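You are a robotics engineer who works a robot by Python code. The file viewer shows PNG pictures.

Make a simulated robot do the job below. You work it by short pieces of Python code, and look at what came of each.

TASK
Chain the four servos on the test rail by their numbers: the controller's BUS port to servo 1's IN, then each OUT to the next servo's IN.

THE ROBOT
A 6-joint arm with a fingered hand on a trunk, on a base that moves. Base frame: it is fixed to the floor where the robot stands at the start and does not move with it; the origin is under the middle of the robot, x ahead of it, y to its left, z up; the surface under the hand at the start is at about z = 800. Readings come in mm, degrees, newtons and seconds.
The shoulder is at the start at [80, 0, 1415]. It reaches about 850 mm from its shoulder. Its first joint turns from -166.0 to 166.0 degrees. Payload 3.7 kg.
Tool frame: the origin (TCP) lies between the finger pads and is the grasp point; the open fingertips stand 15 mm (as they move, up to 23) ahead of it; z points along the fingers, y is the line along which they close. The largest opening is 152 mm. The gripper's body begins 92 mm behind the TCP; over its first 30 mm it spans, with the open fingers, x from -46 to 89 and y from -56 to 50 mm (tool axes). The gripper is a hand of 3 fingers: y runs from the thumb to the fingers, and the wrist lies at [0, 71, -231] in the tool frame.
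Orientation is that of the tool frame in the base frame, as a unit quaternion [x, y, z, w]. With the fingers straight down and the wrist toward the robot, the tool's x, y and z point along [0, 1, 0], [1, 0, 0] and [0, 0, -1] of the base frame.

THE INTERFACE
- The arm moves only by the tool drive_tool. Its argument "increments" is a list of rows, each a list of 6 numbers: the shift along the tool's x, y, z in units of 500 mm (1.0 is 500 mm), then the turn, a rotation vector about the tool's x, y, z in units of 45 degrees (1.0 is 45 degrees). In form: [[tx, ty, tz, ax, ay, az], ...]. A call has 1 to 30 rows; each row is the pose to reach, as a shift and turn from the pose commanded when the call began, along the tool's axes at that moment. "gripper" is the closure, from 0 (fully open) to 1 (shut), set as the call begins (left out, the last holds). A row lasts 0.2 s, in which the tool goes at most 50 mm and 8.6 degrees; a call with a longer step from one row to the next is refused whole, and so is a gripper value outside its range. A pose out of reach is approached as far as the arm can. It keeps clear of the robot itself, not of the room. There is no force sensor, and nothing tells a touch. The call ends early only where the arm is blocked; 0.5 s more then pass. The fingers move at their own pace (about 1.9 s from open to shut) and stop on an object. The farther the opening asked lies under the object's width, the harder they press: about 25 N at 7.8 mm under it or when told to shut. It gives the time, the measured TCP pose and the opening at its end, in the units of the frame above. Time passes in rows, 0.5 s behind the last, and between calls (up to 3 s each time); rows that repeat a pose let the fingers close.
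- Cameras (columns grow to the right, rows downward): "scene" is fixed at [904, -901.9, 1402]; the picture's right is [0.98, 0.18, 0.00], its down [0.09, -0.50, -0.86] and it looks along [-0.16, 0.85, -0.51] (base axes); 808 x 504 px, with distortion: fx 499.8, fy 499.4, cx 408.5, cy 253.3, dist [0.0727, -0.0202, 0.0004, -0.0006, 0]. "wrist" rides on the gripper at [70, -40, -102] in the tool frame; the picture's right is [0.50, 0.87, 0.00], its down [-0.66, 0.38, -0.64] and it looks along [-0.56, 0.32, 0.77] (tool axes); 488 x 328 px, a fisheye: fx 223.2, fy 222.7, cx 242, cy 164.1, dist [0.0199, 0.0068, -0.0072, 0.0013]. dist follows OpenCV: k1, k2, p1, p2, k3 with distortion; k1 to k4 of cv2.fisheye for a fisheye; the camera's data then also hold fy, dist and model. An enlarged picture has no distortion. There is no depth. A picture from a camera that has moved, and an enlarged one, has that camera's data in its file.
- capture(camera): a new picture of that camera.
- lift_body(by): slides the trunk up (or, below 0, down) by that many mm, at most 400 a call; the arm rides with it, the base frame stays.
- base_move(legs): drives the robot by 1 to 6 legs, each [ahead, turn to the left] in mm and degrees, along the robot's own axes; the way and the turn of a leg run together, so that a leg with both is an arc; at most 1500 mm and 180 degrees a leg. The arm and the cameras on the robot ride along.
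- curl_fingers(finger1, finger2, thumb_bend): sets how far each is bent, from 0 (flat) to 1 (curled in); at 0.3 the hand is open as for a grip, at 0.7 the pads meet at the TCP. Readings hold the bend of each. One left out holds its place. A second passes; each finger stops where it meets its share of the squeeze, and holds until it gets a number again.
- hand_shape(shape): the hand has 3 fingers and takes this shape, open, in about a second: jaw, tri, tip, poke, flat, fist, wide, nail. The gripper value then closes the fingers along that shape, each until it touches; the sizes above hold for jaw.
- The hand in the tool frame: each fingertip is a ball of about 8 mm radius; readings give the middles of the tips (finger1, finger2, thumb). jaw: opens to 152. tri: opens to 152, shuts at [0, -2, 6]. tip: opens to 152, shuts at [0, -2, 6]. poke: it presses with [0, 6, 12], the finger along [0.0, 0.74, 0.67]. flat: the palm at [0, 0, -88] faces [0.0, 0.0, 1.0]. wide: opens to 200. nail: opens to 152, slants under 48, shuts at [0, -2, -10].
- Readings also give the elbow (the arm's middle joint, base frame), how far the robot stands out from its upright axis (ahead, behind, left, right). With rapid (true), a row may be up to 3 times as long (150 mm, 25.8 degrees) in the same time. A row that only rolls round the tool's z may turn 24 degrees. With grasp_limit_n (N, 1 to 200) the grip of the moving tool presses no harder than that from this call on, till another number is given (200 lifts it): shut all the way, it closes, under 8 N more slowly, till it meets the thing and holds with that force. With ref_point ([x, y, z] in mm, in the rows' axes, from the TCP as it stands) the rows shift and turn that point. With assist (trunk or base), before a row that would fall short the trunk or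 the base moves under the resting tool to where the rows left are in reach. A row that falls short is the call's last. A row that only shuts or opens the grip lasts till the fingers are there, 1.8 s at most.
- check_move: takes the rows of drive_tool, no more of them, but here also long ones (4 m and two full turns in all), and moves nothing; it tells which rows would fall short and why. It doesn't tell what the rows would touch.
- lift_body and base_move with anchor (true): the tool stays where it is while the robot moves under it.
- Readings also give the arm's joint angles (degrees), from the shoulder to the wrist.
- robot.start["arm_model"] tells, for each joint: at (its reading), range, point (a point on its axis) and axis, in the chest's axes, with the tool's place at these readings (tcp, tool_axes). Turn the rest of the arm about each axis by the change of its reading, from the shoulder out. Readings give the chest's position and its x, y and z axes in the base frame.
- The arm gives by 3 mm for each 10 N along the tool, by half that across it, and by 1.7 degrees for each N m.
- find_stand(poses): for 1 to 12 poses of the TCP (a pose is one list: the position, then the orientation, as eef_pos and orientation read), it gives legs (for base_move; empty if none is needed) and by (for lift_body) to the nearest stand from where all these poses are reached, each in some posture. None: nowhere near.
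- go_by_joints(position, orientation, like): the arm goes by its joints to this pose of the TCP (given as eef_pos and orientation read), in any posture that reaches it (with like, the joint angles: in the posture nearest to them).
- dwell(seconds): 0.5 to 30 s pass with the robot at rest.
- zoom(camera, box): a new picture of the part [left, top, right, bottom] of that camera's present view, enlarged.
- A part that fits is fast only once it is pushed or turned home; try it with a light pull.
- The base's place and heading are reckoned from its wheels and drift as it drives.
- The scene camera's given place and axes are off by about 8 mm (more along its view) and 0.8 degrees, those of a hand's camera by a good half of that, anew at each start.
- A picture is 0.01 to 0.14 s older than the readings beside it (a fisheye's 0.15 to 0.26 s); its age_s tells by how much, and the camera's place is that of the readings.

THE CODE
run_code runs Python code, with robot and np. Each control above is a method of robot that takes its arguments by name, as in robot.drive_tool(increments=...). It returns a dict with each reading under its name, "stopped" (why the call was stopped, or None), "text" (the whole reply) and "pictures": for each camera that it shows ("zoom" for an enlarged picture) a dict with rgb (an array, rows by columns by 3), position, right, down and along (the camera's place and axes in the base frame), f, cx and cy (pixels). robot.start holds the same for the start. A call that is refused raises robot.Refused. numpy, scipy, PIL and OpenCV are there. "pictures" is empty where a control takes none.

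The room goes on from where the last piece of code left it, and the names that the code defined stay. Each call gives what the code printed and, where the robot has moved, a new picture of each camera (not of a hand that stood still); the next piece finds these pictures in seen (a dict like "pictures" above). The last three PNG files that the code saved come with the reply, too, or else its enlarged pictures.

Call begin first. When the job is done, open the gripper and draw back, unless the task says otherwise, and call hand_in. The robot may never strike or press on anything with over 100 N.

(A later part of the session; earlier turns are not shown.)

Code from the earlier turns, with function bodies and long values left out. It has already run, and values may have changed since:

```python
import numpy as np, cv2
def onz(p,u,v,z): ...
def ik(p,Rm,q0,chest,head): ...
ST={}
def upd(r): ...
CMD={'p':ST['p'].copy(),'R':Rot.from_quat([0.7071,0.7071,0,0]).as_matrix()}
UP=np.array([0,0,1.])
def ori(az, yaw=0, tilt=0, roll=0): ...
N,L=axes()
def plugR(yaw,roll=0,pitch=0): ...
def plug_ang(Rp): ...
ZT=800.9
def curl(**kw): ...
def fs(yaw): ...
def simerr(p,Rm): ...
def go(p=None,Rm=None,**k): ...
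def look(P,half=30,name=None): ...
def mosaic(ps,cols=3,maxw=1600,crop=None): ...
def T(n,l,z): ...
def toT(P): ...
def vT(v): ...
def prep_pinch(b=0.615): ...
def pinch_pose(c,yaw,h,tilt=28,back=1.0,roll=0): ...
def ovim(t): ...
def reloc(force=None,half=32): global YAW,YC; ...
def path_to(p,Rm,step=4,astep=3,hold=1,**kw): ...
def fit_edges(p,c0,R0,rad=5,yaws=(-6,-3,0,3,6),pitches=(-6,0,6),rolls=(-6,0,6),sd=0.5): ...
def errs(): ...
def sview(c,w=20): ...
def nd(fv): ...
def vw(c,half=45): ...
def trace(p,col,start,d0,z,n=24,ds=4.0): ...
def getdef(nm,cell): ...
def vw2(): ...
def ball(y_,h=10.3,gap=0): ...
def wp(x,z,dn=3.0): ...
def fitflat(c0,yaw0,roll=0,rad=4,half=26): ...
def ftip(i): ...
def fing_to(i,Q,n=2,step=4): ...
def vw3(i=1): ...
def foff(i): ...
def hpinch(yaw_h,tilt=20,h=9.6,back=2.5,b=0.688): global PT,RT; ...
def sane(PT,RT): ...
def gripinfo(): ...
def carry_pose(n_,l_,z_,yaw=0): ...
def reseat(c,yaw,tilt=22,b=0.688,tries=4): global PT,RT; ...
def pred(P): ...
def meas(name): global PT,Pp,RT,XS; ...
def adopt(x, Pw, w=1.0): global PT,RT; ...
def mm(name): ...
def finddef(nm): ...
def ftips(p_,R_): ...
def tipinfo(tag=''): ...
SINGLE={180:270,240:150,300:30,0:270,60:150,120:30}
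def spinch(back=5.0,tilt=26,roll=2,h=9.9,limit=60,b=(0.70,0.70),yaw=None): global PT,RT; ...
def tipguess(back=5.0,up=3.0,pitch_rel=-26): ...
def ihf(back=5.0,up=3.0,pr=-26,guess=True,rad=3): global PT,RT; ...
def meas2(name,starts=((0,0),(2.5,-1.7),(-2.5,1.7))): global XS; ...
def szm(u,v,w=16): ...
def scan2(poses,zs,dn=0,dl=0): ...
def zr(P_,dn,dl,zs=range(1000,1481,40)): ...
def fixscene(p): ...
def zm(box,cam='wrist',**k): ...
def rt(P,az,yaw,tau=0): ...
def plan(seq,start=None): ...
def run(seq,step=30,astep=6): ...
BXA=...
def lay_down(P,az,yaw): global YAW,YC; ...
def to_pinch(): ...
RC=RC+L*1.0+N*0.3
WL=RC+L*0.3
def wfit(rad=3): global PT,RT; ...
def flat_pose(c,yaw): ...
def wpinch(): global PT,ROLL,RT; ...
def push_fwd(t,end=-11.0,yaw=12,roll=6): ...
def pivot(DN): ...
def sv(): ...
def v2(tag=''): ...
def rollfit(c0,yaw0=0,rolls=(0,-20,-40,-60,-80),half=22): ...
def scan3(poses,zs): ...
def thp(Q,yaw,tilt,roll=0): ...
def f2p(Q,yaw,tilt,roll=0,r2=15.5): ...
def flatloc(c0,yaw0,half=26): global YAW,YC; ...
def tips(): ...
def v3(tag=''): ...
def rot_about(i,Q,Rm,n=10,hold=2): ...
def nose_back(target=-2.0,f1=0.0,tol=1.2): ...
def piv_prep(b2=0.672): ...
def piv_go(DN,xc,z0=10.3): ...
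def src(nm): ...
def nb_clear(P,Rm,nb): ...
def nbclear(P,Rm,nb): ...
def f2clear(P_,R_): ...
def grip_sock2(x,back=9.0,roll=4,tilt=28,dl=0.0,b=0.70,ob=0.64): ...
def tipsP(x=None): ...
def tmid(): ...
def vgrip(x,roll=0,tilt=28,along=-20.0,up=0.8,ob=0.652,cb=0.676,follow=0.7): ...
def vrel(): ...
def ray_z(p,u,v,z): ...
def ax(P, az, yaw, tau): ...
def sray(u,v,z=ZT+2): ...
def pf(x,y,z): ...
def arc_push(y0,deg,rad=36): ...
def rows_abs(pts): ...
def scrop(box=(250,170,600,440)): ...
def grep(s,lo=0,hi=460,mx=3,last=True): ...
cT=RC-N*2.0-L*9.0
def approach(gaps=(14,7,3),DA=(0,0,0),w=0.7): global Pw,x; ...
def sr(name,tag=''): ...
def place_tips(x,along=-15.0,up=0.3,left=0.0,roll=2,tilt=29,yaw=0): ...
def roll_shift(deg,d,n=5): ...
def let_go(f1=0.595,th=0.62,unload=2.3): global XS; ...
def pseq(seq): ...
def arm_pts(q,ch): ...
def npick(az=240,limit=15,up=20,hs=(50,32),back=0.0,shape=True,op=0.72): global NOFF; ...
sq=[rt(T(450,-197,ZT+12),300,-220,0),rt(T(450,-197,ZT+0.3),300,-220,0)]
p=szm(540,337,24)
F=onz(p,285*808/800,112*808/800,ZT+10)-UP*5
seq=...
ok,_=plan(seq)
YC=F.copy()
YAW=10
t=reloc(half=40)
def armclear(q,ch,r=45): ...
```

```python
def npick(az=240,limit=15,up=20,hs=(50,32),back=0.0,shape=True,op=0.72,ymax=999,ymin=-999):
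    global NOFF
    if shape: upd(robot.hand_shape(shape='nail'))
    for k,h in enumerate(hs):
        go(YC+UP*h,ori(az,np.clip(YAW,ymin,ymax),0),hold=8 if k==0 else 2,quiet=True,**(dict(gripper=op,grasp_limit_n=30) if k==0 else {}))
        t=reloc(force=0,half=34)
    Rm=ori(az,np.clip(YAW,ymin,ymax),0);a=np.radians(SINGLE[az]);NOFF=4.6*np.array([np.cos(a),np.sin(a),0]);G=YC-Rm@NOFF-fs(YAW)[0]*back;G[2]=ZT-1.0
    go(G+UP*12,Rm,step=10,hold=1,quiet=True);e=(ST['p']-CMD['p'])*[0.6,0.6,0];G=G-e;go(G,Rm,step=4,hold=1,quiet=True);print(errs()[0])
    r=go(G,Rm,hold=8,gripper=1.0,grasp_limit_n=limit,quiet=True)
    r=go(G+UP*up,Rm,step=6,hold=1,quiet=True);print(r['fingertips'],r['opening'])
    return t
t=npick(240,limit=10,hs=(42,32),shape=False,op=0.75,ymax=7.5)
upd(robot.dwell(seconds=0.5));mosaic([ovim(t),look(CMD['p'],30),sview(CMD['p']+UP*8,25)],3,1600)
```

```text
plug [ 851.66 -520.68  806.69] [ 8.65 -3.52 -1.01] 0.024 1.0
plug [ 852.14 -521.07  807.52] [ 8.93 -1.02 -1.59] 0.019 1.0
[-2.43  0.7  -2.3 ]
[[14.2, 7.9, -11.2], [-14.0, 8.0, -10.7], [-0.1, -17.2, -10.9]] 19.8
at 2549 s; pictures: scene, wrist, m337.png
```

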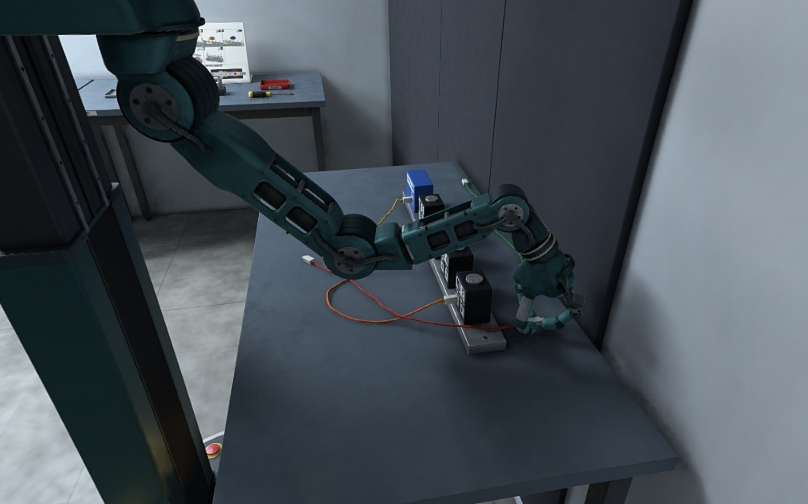

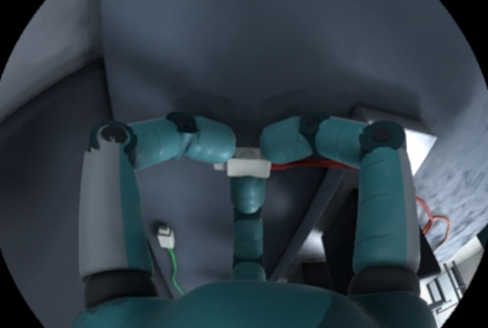

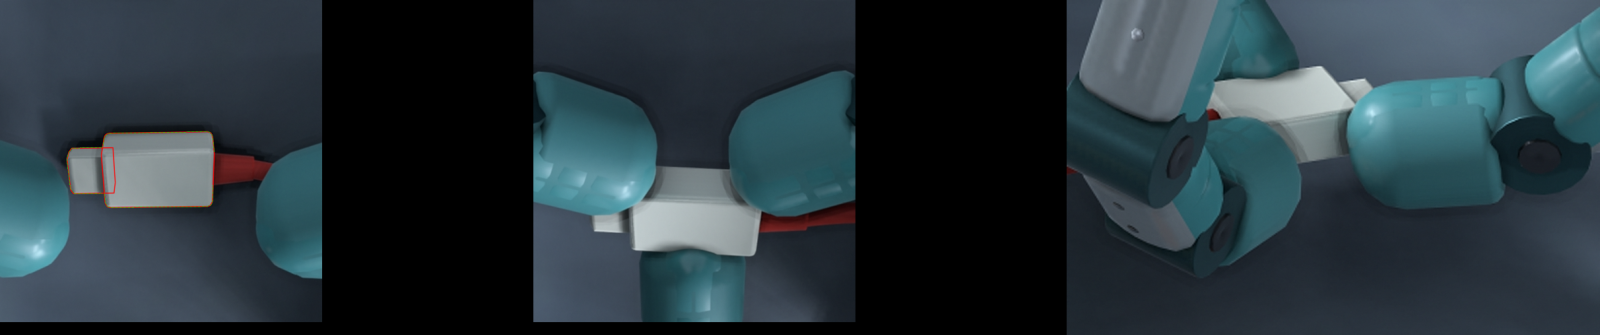

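```python
seq=[rt(T(850,-585,ZT+32),240,-15),rt(T(790,-650,ZT+30),240,-35),('c',1300),rt(T(680,-665,ZT+28),240,-35),('c',1380),rt(T(620,-650,ZT+20),240,-25),rt(T(650,-595,ZT+12),240,-12)]
ok,_=plan(seq);assert ok
run(seq,step=20,astep=4);print(ST['r']['fingertips'])
t=lay_down(T(650,-595,0),240,-12)
to_pinch()
t=reloc(half=30);mosaic([ovim(t),scrop((280,220,560,420))],2)
```

```text
[ 850 -585  833] err 0.0 [  16   43    0   69  -19  -77 -152] clear 29
[ 790 -650  831] err 0.0 [  23   39    0   77  -26  -85 -142] clear 51
chest 1300 err 0.0 [  23   36    0   65  -27  -72 -135]
[ 680 -665  829] err 0.0 [  30   19    0   94  -22  -79 -148] clear 56
chest 1380 err 0.0 [  30   18    0   79  -24  -64 -141]
[ 620 -650  821] err 0.0 [  35    6    0   93  -14  -62 -157] clear 60
[ 650 -595  813] err 0.0 [  27    5    0   93  -11  -59 -162] clear 49
tcp(T) [ 787.82 -648.78  828.7 ] err [-2.18  1.22 -2.2 ] 0.33 deg q [  22.2   35.9    0.    66.3  -27.6  -72.7 -135.8] open 19.3
chest [ 362.3 -285.6 1294.8]
tcp(T) [ 678.76 -663.96  827.6 ] err [-1.24  1.04 -1.3 ] 0.32 deg q [  30.    17.3    0.    78.6  -24.7  -63.7 -140.3] open 19.1
chest [ 361.6 -285.2 1381.9]
[[14.9, 7.6, -11.1], [-14.7, 8.7, -10.8], [-0.1, -17.2, -10.9]]
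plug [ 651.87 -591.64  807.38] [-8.84 -2.04  1.84] 0.023 1.0
tips [[23.9, 15.0, 6.6], [-98.3, 56.1, -11.2], [0.5, -28.0, 5.3]] [0.6, 0.05, 0.6]
plug [ 651.79 -592.15  807.42] [-7.67  0.1  -0.8 ] 0.018 1.0
at 2573 s; pictures: scene, wrist, m338.png
```

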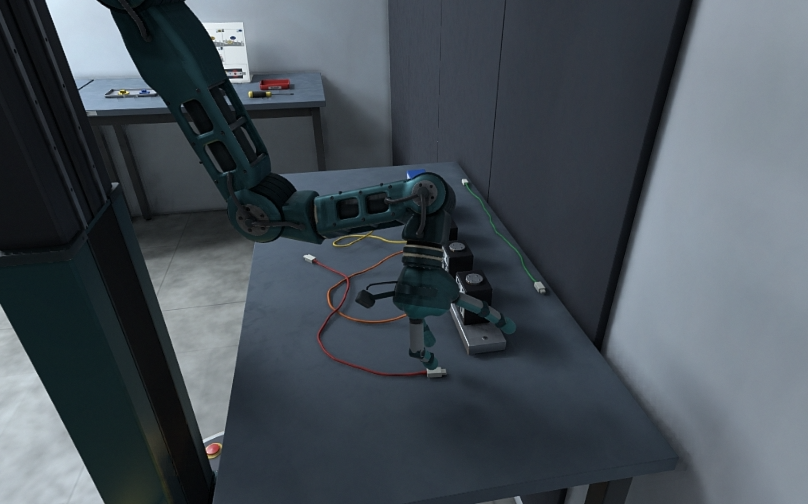

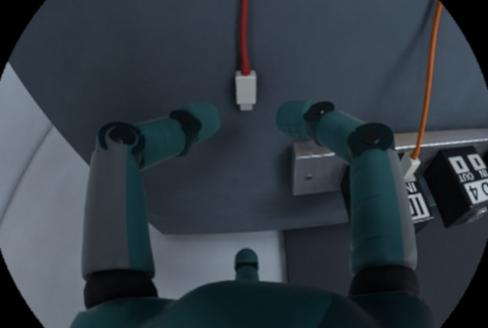

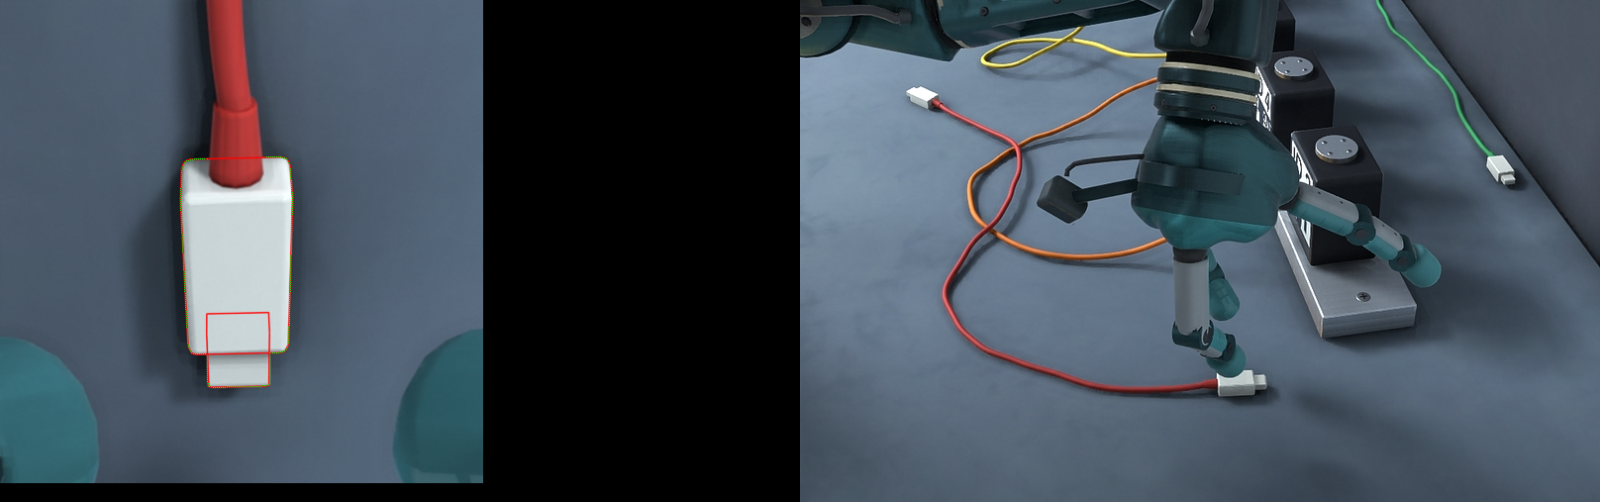

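```python
def to_corner(n=-1.5):
    global t,cT
    upd(robot.drive_tool(increments=[[0]*6],grasp_limit_n=30))
    flatloc(YC,YAW)
    cT=RC+N*n-L*9.0
    t1=wpinch()
    path_to(*flat_pose(cT-N*24-L*3,0),step=5);upd(robot.dwell(seconds=0.5));t2=wfit()
    assert t2[3]['score']>60
    path_to(*flat_pose(cT-N*6-L*1,0),step=5,hold=0);P_,R_=flat_pose(cT+N*0.8+L*0.5,0);path_to(P_-UP*1.2,R_,step=2.5,hold=1);print(errs())
    curl(finger1=0.56,thumb_bend=0.625)
    go(CMD['p']+UP*10-N*3,step=4,hold=1,quiet=True);upd(robot.dwell(seconds=0.5))
    t=flatloc(cT+UP*5.5,0);mosaic([ovim(t2),ovim(t),sview(cT,20)],3,1600)
to_corner()
```

```text
plug-RC [-67.57 -35.67   6.68] on table [-66.84 -35.76   5.5 ] [-7.71  0.01 -0.45] score 200
tips [[13.9, 8.1, 6.2], [-98.3, 56.1, -11.2], [-0.1, -19.4, 7.2]] [0.66, 0.05, 0.67]
 [13.   8.2  5.3] [ -0.1 -19.4   7.2] [0.67, 0.05, 0.67] d 30.6 roll 4.2 yaw -11.6 z [np.float64(12.6), np.float64(10.4)] [-1.08  2.54 -0.39]
plug-RC [-66.89 -36.3    7.68] [-8.53 10.35 -1.04] score 141
plug-RC [-25.47 -11.56   6.89] [ 1.84  7.81 -0.81] score 148
(array([-0.68,  0.23, -0.89]), array([-0.5 ,  0.35,  0.15]))
tips [[34.2, 19.4, 6.9], [-98.3, 56.1, -11.2], [0.2, -24.9, 7.2]] [0.54, 0.05, 0.62]
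plug-RC [-2.21 -9.03  6.41] on table [-1.46 -9.02  5.5 ] [ 1.01  0.3  -0.22] score 187
at 2588 s; pictures: scene, wrist, m339.png
```

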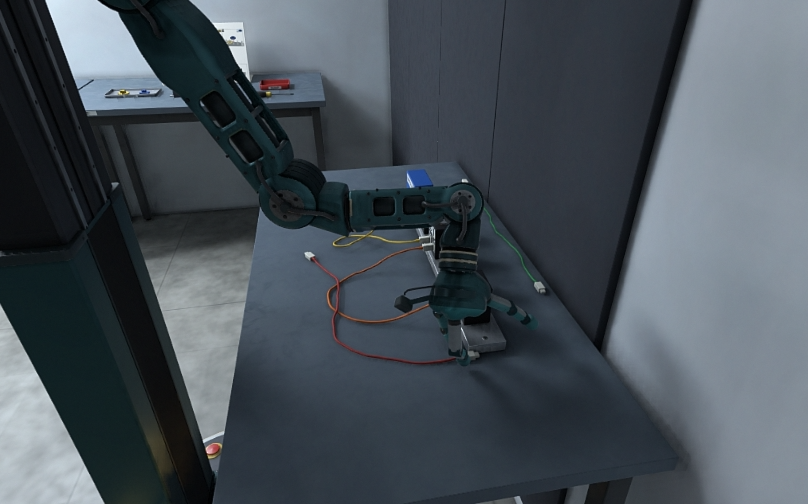

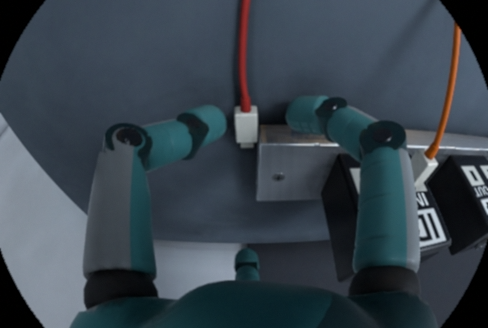

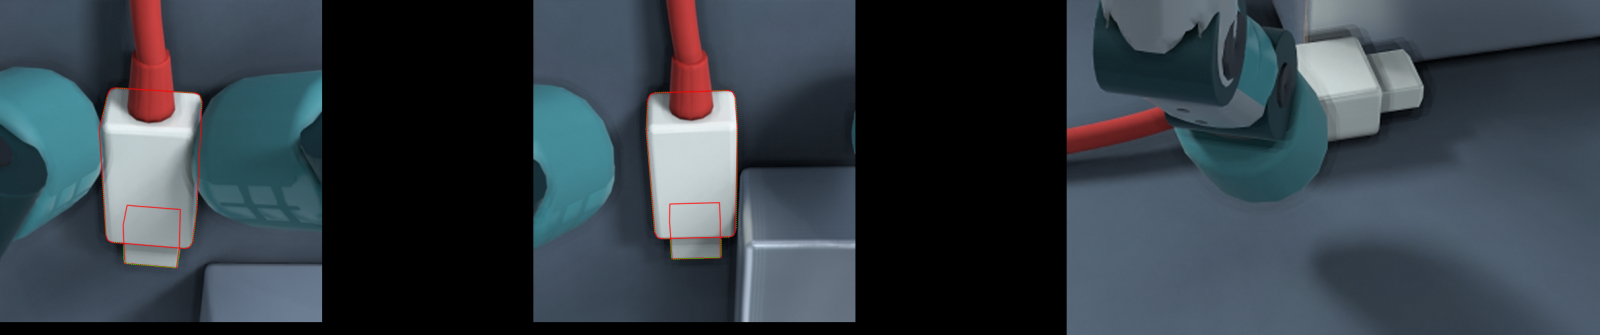

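```python
go(CMD['p']+UP*12,step=6,hold=1,quiet=True)
piv_prep(0.66);print(ST['q'],ST['r']['fingertips'])
t=flatloc(YC,YAW)
nc=(YC-WL)@N;xc=-(YC-WL)@L
ok=piv_go(nc+3.0,xc,9.8);A=[];B=[];v3('up');mosaic(A+B,2,1500)
```

```text
[  15.7   31.6    0.    57.5  -37.  -106.   -68.7] [[31.3, 17.4, 6.0], [-13.8, 7.9, 7.1], [0.7, -35.2, 6.4]]
plug-RC [-2.34 -9.41  5.82] on table [-2.15 -9.41  5.5 ] [ 1.21  0.1  -0.25] score 197
finger at [-0.97  1.31  0.53] [-13.8, 7.9, 7.1]
finger at [1.28 1.29 2.23] [-13.8, 7.9, 7.1]
up tips (n,x,z) [[-27.0, -26.0, 23.6], [1.7, 11.1, 22.7], [-39.5, 33.6, 23.3]] [-1.21  2.57 -0.12] [0.55, 0.66, 0.56]
at 2601 s; pictures: scene, wrist, m340.png
```

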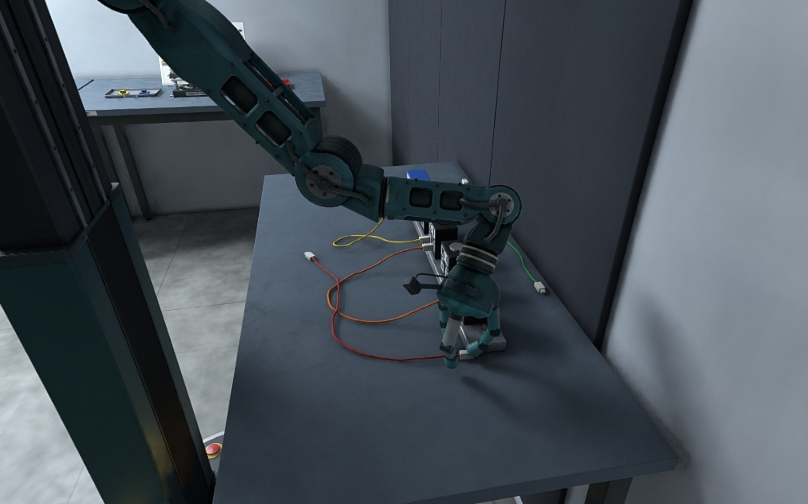

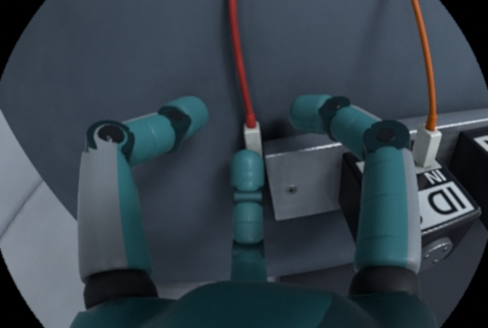

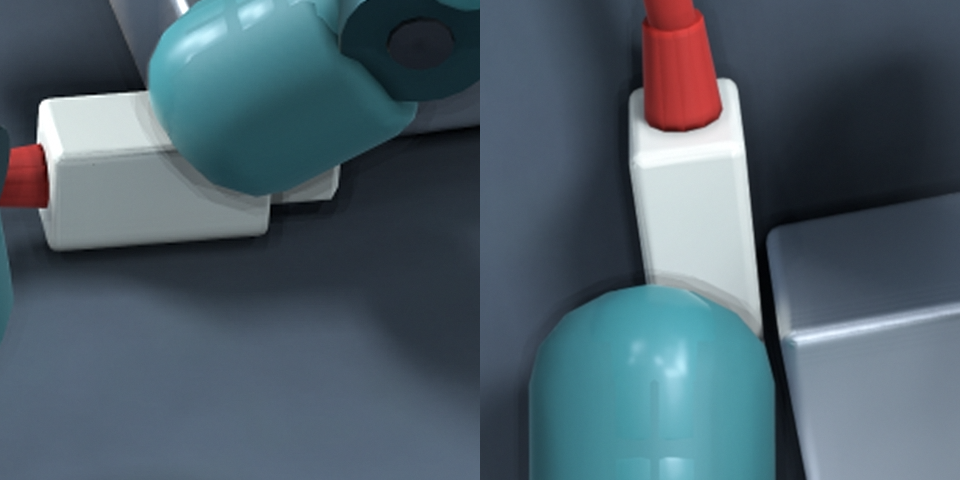

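```python
A=[];B=[]
path_to(CMD['p']+UP*1.2,CMD['R'],step=1.2,hold=2);upd(robot.dwell(seconds=0.8));v3('+1.2')
path_to(CMD['p']+UP*1.0,CMD['R'],step=1.2,hold=2);upd(robot.dwell(seconds=0.8));v3('+2.2')
mosaic(A+B,2,1500)
```

```text
+1.2 tips (n,x,z) [[-28.0, -25.3, 24.1], [-7.4, 11.4, 23.3], [-40.4, 34.3, 24.1]] [-2.13  1.86 -0.62] [0.55, 0.7, 0.56]
+2.2 tips (n,x,z) [[-26.4, -26.2, 25.0], [1.0, 11.4, 23.0], [-38.7, 33.4, 24.7]] [-0.46  2.81 -0.92] [0.55, 0.66, 0.56]
at 2605 s; pictures: scene, wrist, m341.png
```

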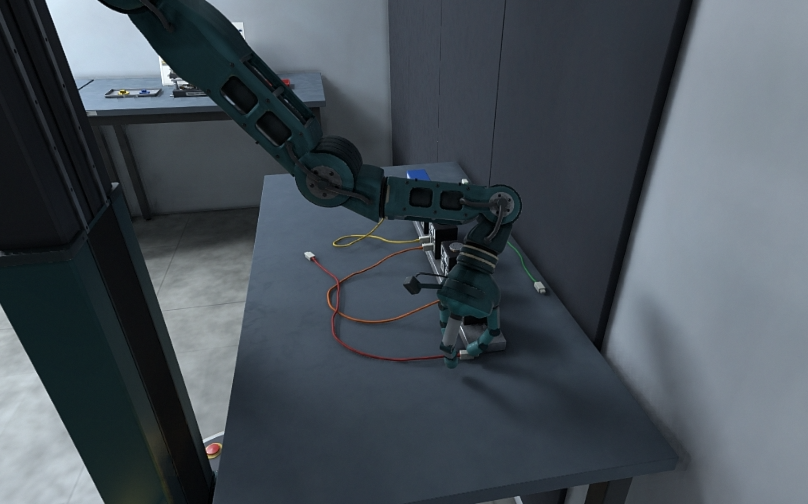

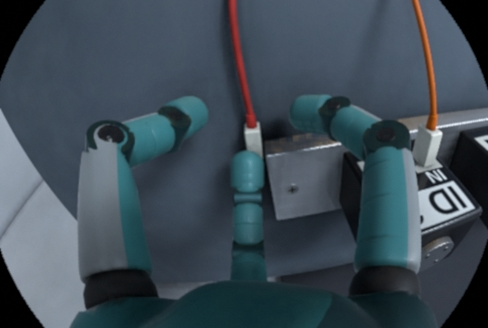

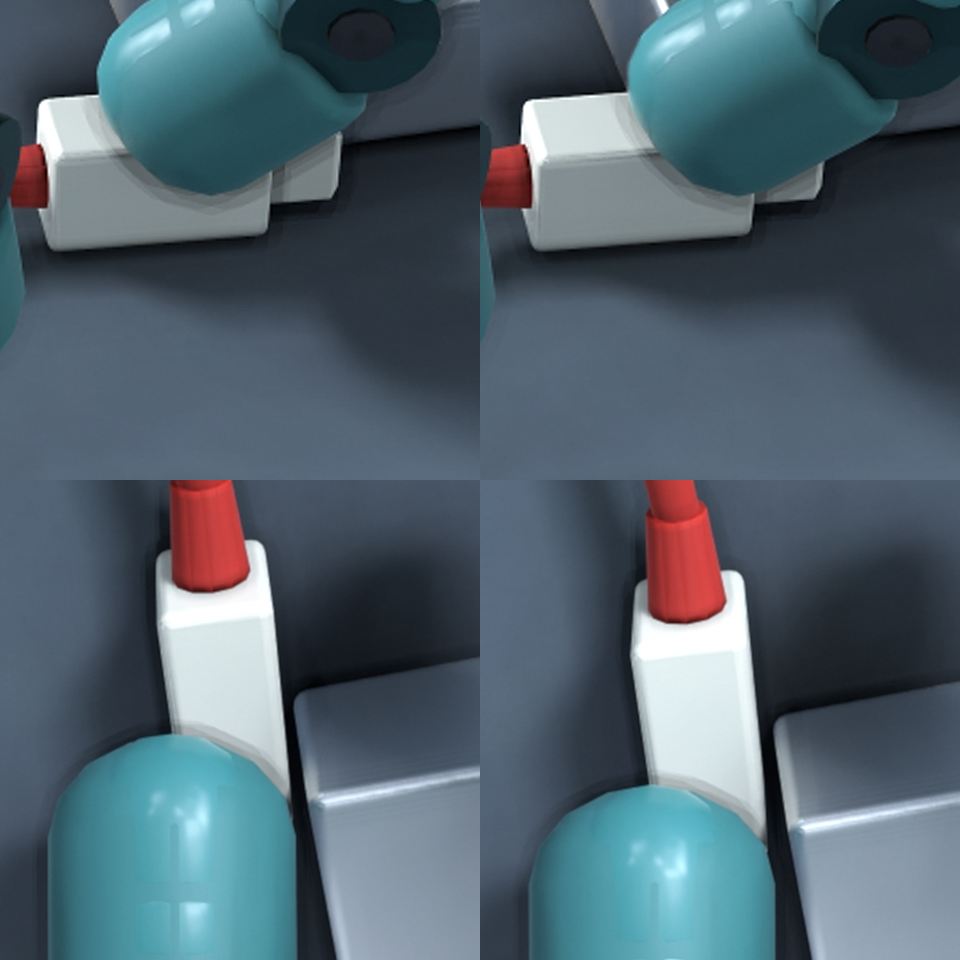

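```python
A=[];B=[]
path_to(CMD['p']+UP*1.5,CMD['R'],step=1.2,hold=2);upd(robot.dwell(seconds=0.8));v3('+3.7')
path_to(CMD['p']+UP*1.3,CMD['R'],step=1.2,hold=2);upd(robot.dwell(seconds=1.5));v3('+5')
mosaic(A+B,2,1500)
```

```text
+3.7 tips (n,x,z) [[-26.8, -25.7, 25.4], [0.6, 11.9, 23.4], [-39.1, 33.8, 25.1]] [-0.87  2.33 -2.02] [0.55, 0.66, 0.56]
+5 tips (n,x,z) [[-28.0, -24.7, 26.8], [-0.6, 12.9, 24.8], [-40.4, 34.8, 26.5]] [-2.13  1.32 -1.92] [0.55, 0.66, 0.56]
at 2609 s; pictures: scene, wrist, m342.png
```

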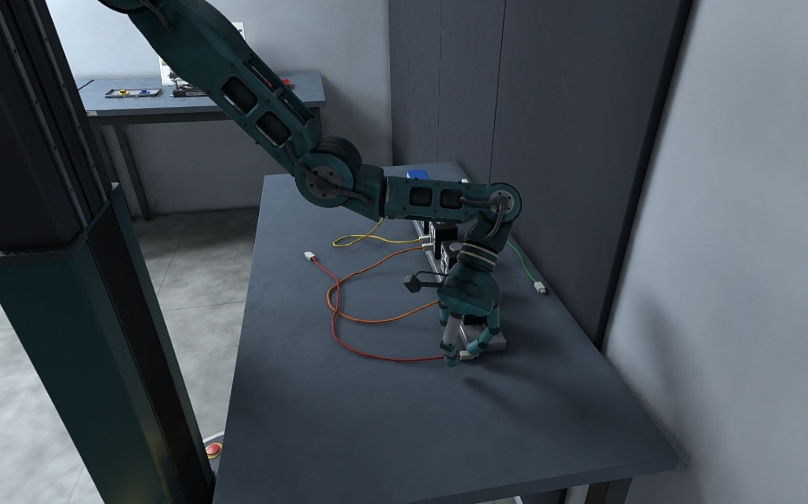

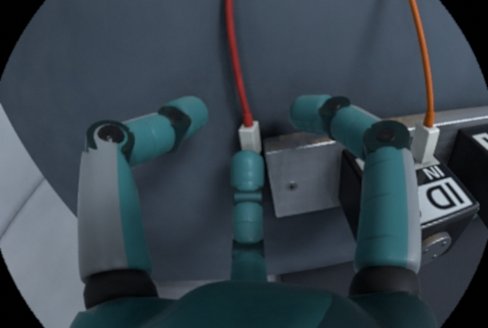

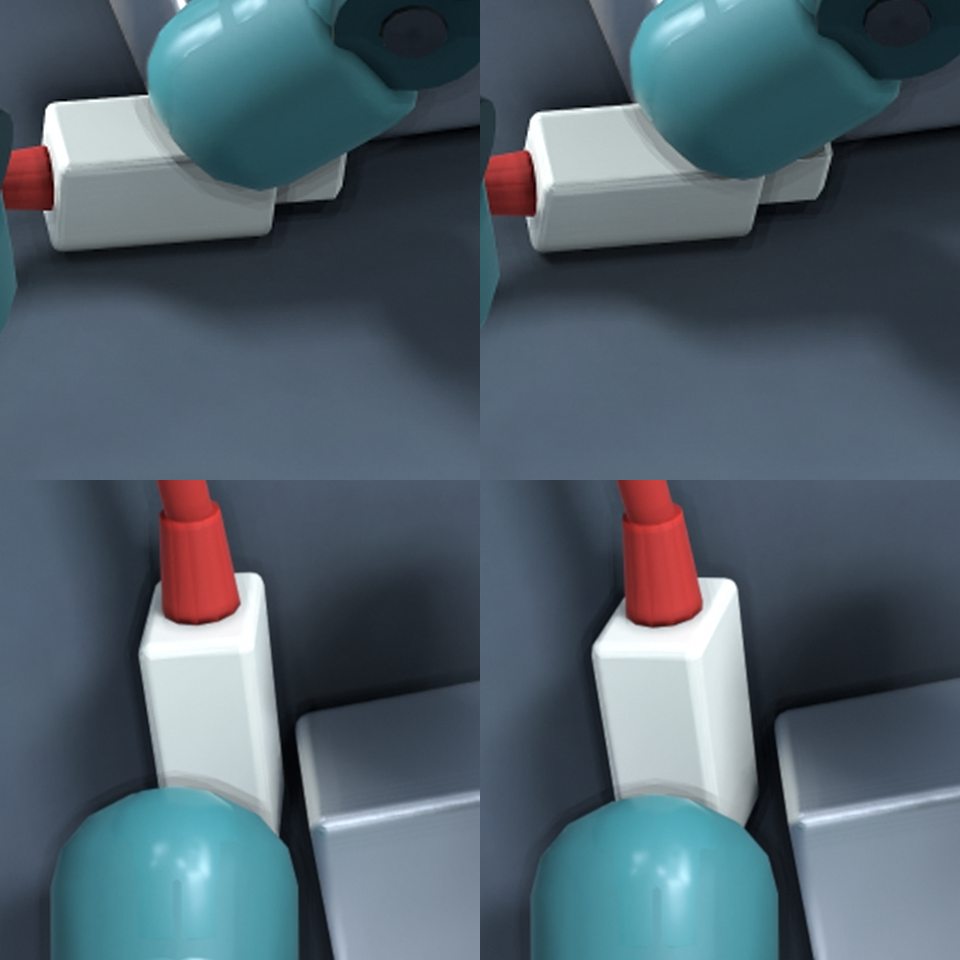

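```python
A=[];B=[]
path_to(CMD['p']+L*2.8-UP*1.0,CMD['R'],step=1.0,hold=1);path_to(CMD['p']+L*1.2-UP*1.5,CMD['R'],step=1.0,hold=2);v3('down')
upd(robot.curl_fingers(finger1=0.615,finger2=0.68,thumb_bend=0.63));upd(robot.dwell(seconds=0.5));v3('closer')
d=5.5-vT(ftip(1)-WL)[0]
path_to(CMD['p']+N*d+UP*0.3,CMD['R'],step=3,hold=3);v3('fwd');mosaic(A+B,3,1500)
```

```text
down tips (n,x,z) [[-25.6, -28.1, 24.4], [1.8, 9.6, 22.5], [-38.0, 31.5, 24.2]] [ 0.27  0.67 -1.72] [0.55, 0.66, 0.56]
closer tips (n,x,z) [[-22.5, -19.6, 23.1], [-2.1, 8.6, 23.1], [-28.5, 21.9, 23.6]] [ 0.18  0.71 -1.82] [0.61, 0.68, 0.63]
fwd tips (n,x,z) [[-16.4, -20.3, 22.9], [3.6, 7.8, 22.3], [-22.5, 21.1, 23.4]] [-1.38  1.43 -2.32] [0.61, 0.68, 0.63]
at 2615 s; pictures: scene, wrist, m343.png
```

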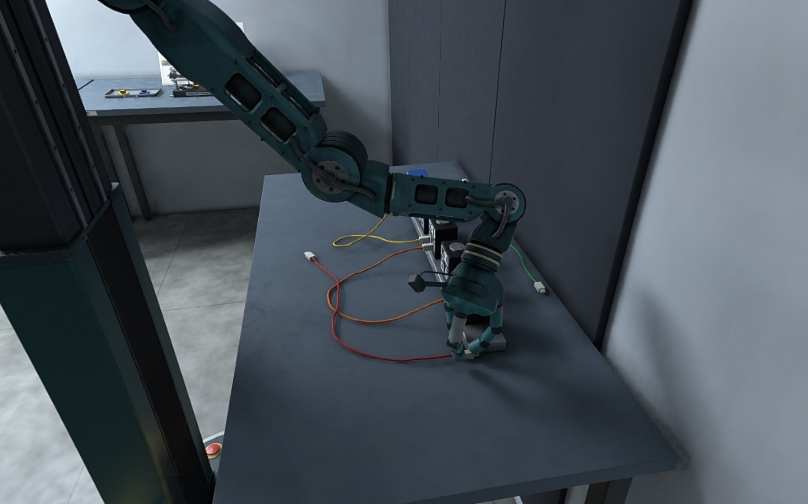

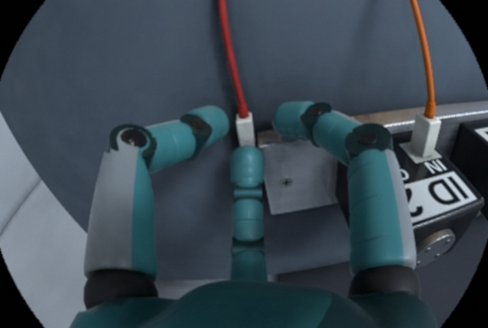

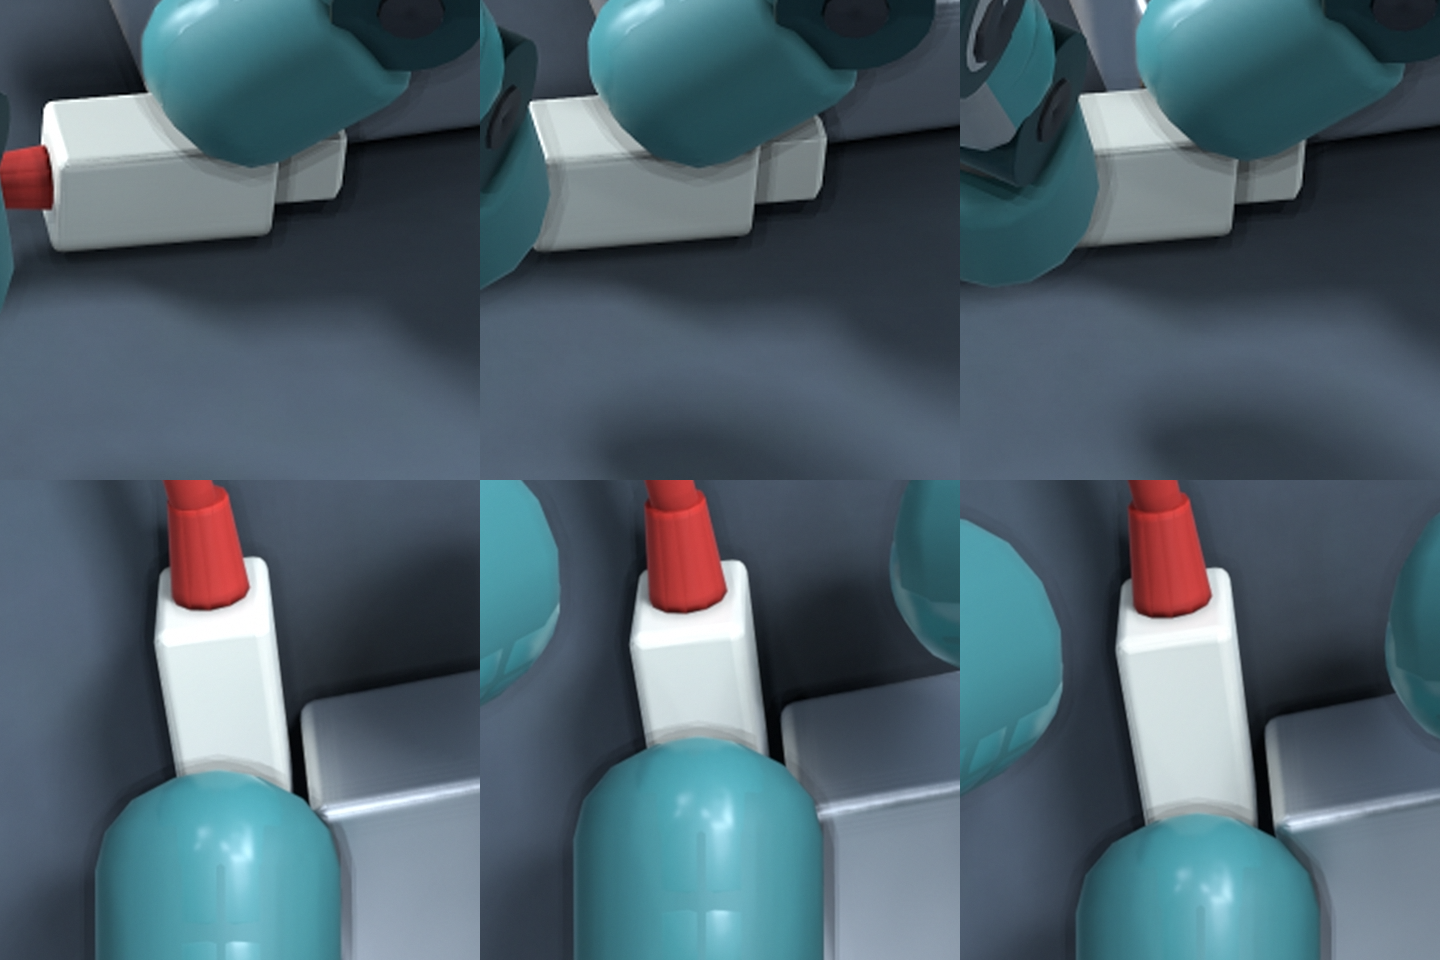

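```python
A=[];B=[]
Q=wp(8.2,22.0,5.0);print(vT(Q-WL))
rot_about(1,Q,ori(150,-3,27),n=12,hold=3);upd(robot.dwell(seconds=0.5));v3('tilted');mosaic(A+B,2,1500)
```

```text
[ 5.  -8.2 22. ]
tilted tips (n,x,z) [[-15.6, -15.9, 10.9], [5.4, 7.4, 23.0], [-15.6, 25.9, 12.8]] [-0.75  1.17 -1.22] [0.61, 0.68, 0.63]
at 2618 s; pictures: scene, wrist, m344.png
```

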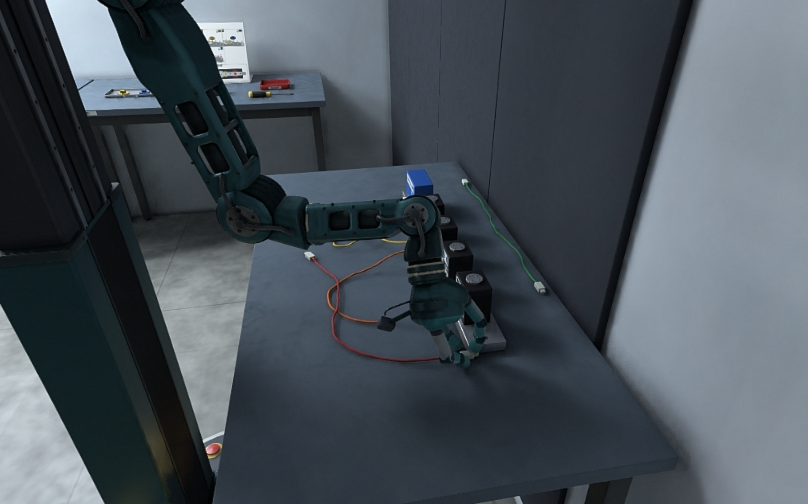

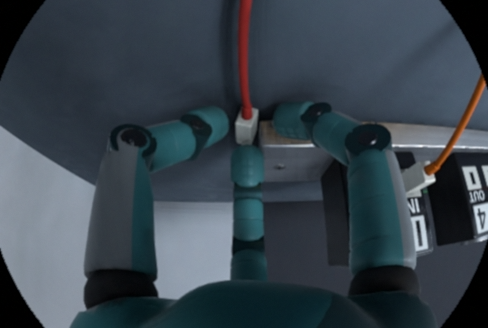

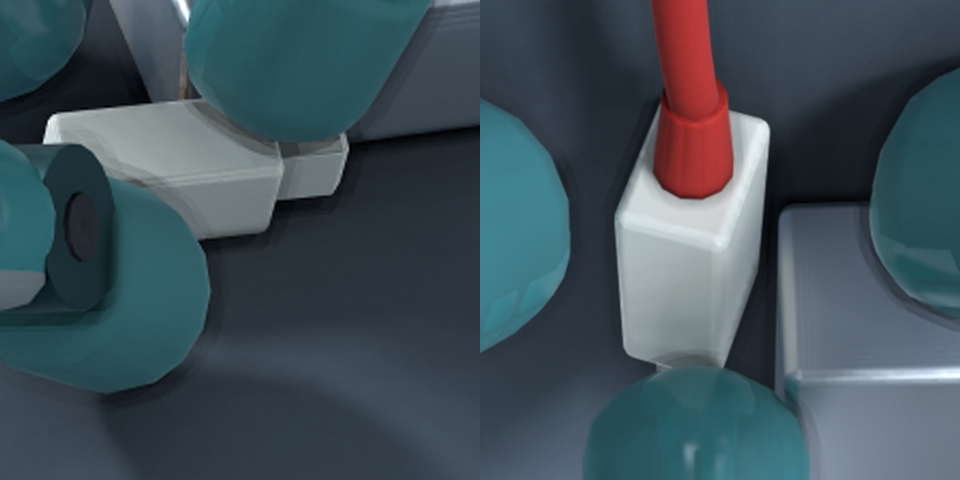

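```python
A=[];B=[]
upd(robot.curl_fingers(thumb_bend=0.665));v3('chock')
path_to(CMD['p']+N*0.5-UP*1.5-L*1.2,CMD['R'],step=1.0,hold=1,grasp_limit_n=60)
upd(robot.curl_fingers(finger1=0.655));v3('f1')
upd(robot.curl_fingers(finger1=0.705,thumb_bend=0.705));upd(robot.dwell(seconds=0.8));v3('pinch');mosaic(A+B,3,1500)
```

```text
chock tips (n,x,z) [[-15.6, -15.8, 10.8], [5.4, 7.5, 22.9], [-13.6, 21.7, 13.7]] [-0.79  1.08 -1.32] [0.61, 0.68, 0.66]
f1 tips (n,x,z) [[-12.9, -7.0, 11.8], [4.8, 8.9, 22.3], [-14.0, 22.6, 12.7]] [-1.65  1.35 -0.82] [0.65, 0.68, 0.66]
pinch tips (n,x,z) [[-8.2, 8.4, 20.2], [5.7, 11.0, 23.4], [-14.1, 28.1, 10.7]] [-2.09 -0.31  1.38] [0.72, 0.67, 0.67]
at 2623 s; pictures: scene, wrist, m345.png
```

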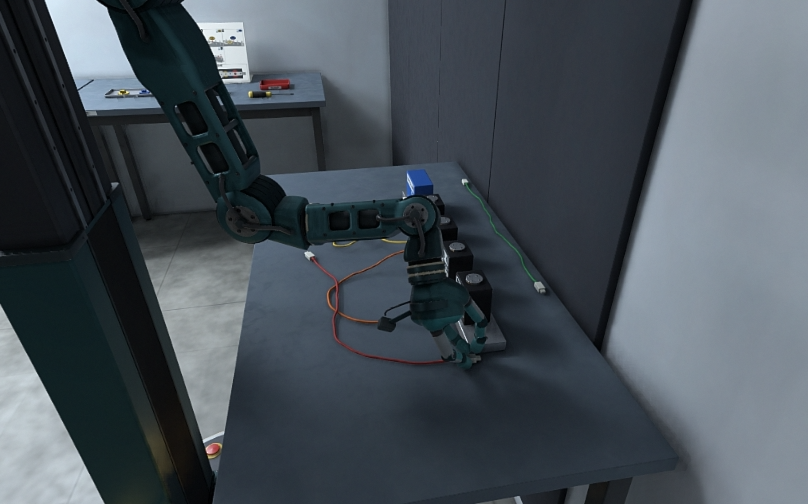

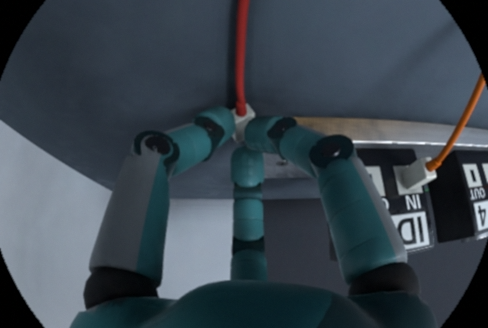

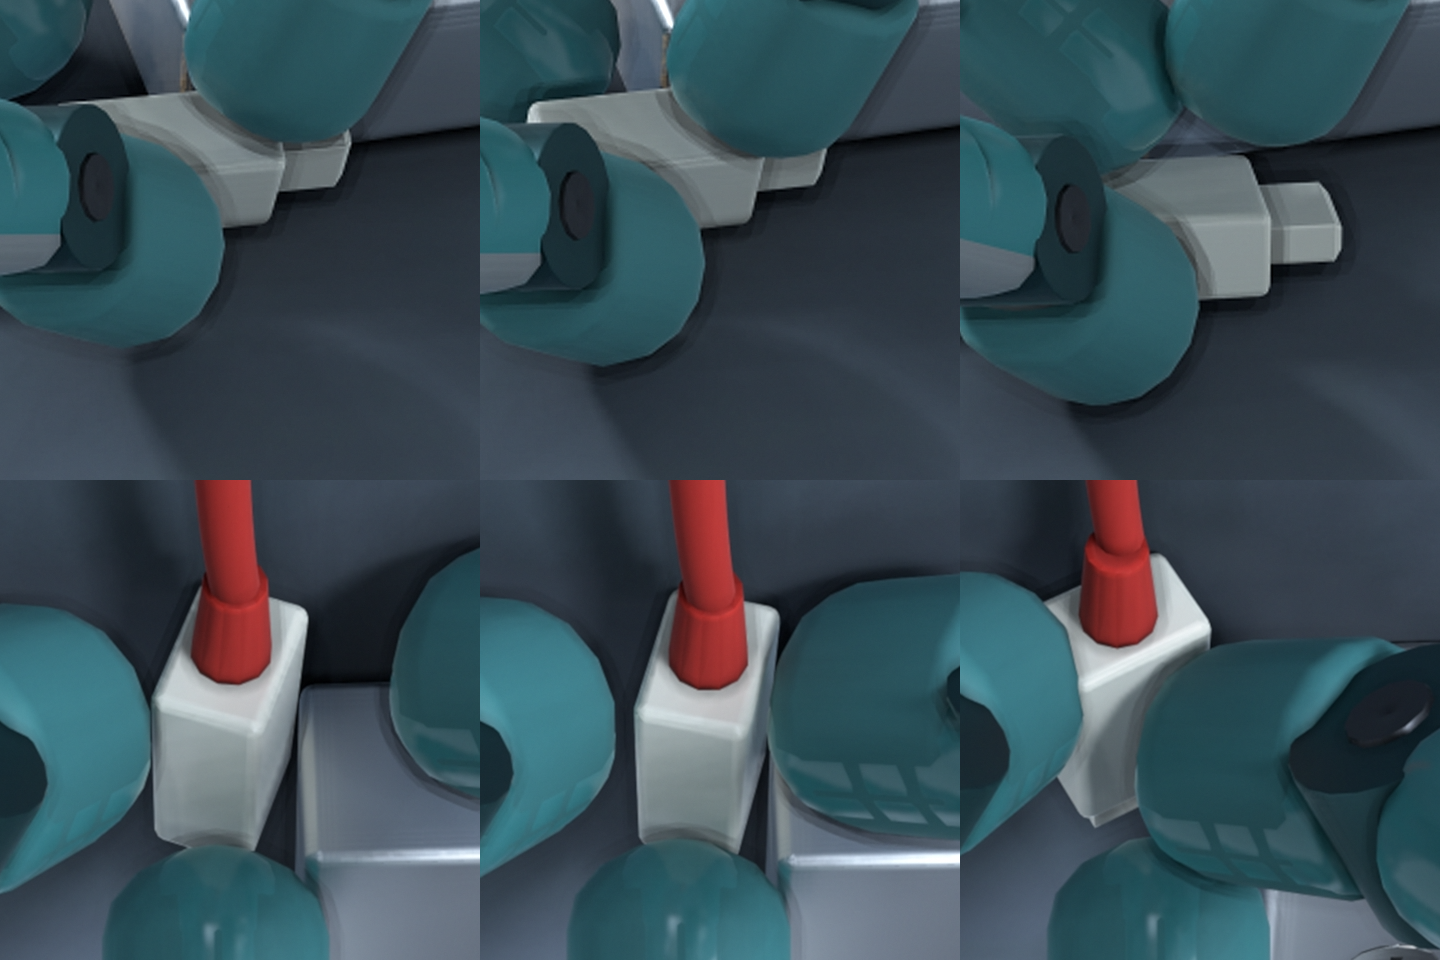

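```python
upd(robot.curl_fingers(finger1=0.60,finger2=0.62,thumb_bend=0.62));upd(robot.dwell(seconds=0.5))
go(CMD['p']+UP*16-L*3,step=5,hold=1,quiet=True)
piv_prep(0.66)
YC=wp(17,5,-5);YAW=0
t=flatloc(YC,YAW);mosaic([ovim(t),sview(YC,18)],2,1400)
```

```text
plug-RC [ -0.54 -11.77   7.04] on table [  0.38 -11.78   5.5 ] [-1.12 -0.59 -1.19] score 184
at 2632 s; pictures: scene, wrist, m346.png
```

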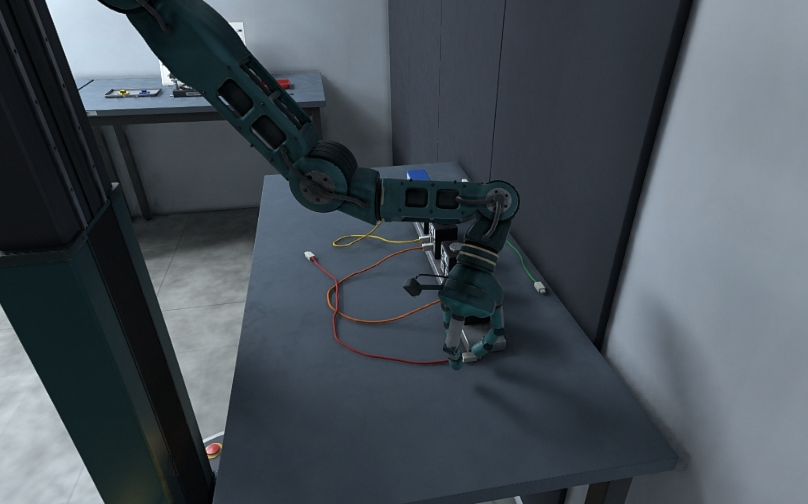

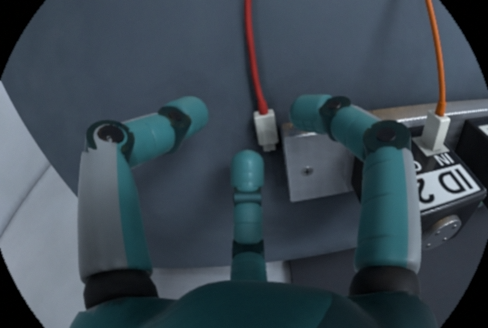

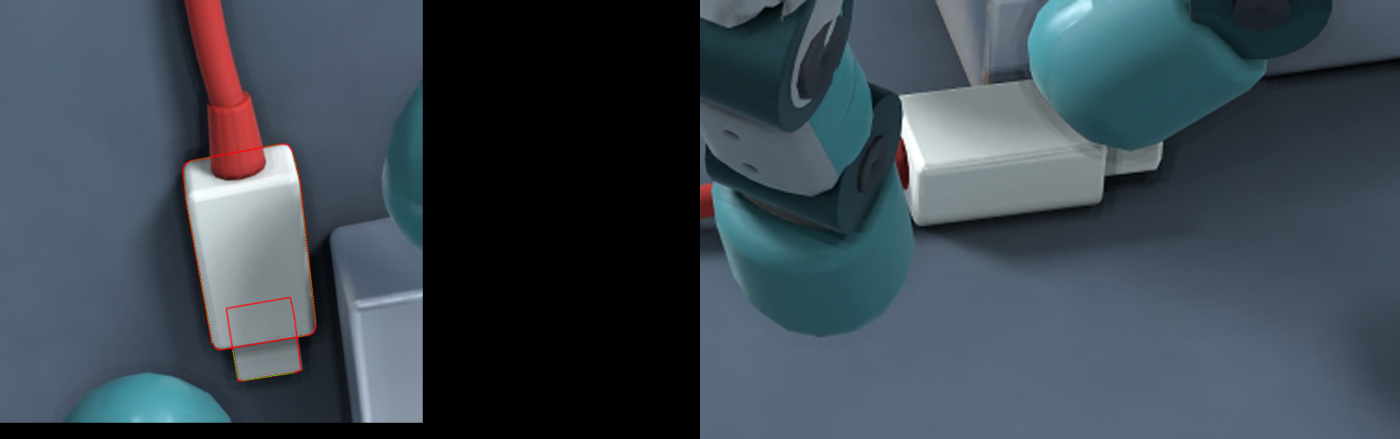

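```python
nc=(YC-WL)@N;xc=-(YC-WL)@L
ok=piv_go(nc+2.5,xc,9.8);A=[];B=[];v3('up')
def standloc(c0,yaw0=0,roll=90):
    p=look(c0,24);t=fit_edges(p,c0,plugR(yaw0,roll),rad=4,yaws=(-6,0,6),pitches=(0,),rolls=(0,8,16),sd=0.3);print('plug (n,x,z)',np.round(vT(t[1]-WL)*[1,-1,1],1),plug_ang(t[2]),'score %.0f'%t[3]['score']);return t
t=standloc(wp(6,7,-3));mosaic(A+B+[ovim(t)[4:484,4:484]],3,1500)
```

```text
finger at [ 0.95  0.33 -1.72] [-14.0, 8.5, 7.0]
finger at [-2.05 -1.26 -0.44] [-14.0, 8.5, 7.0]
up tips (n,x,z) [[-25.1, -27.0, 23.9], [-1.2, 10.7, 24.4], [-37.0, 34.1, 24.0]] [-2.74  1.2  -1.07] [0.55, 0.68, 0.56]
plug (n,x,z) [-5.5  1.7  4.5] [ 7.5  96.97 -0.31] score 41
at 2640 s; pictures: scene, wrist, m347.png
```

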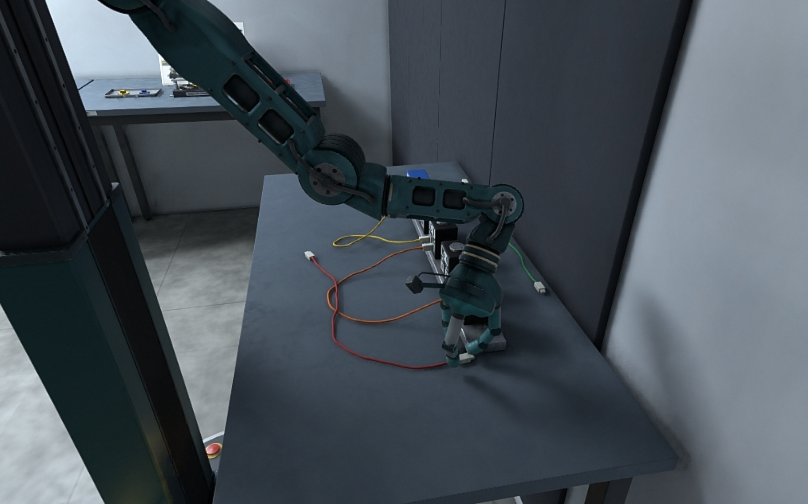

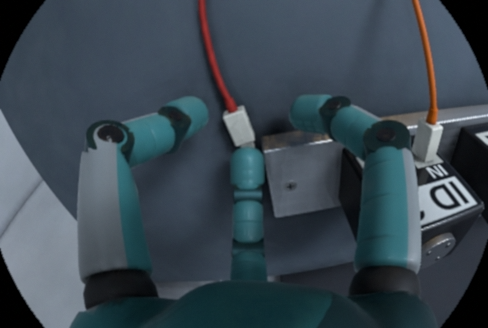

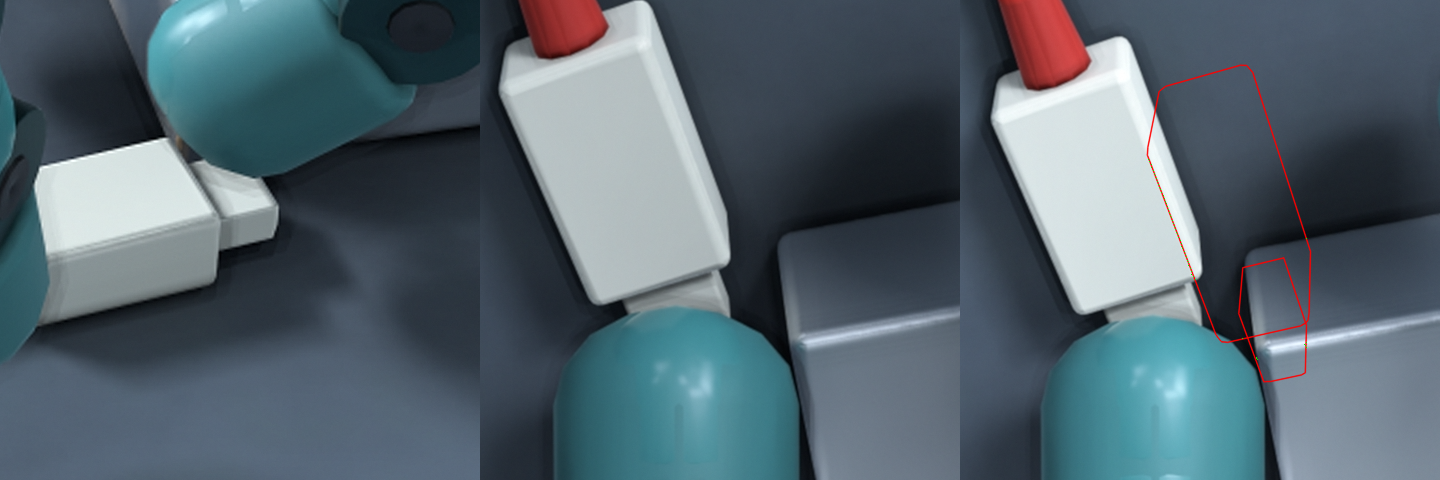

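```python
go(CMD['p']+UP*18-L*3,step=6,hold=1,quiet=True)
YC=wp(17,5,-13);YAW=10
t=flatloc(YC,YAW)
go(*pinch_pose(YC,np.clip(YAW,-25,15),42,tilt=10),quiet=True);prep_pinch(0.6)
t=flatloc(YC,YAW);mosaic([ovim(t)],1)
P_,R_=pinch_pose(YC,YAW,10.6,back=8,tilt=10);print([np.round(vT(P_+R_@np.array(x)-WL)*[1,-1,1],1) for x in ST['r']['fingertips']],simerr(P_,R_))
```

```text
plug-RC [-11.29 -14.36   6.77] on table [-10.73 -14.47   5.5 ] [7.64 1.6  1.97] score 215
tips [[23.7, 14.1, 5.9], [-98.0, 57.4, -11.7], [-0.1, -26.6, 6.2]] [0.6, 0.04, 0.6]
plug-RC [-12.09 -13.23   5.55] on table [-12.06 -13.22   5.5 ] [ 7.2  -0.01 -0.21] score 198
[array([-27.9,  -8.8,  10.1]), array([96.1, -0.9, 49.5]), array([-21.7,  38. ,   9.9])] (1.250807647931466e-11, array([ 16.02,  18.42,   0.  ,  75.55, -35.73, -90.48, -81.25]))
at 2645 s; pictures: scene, wrist, m348.png
```

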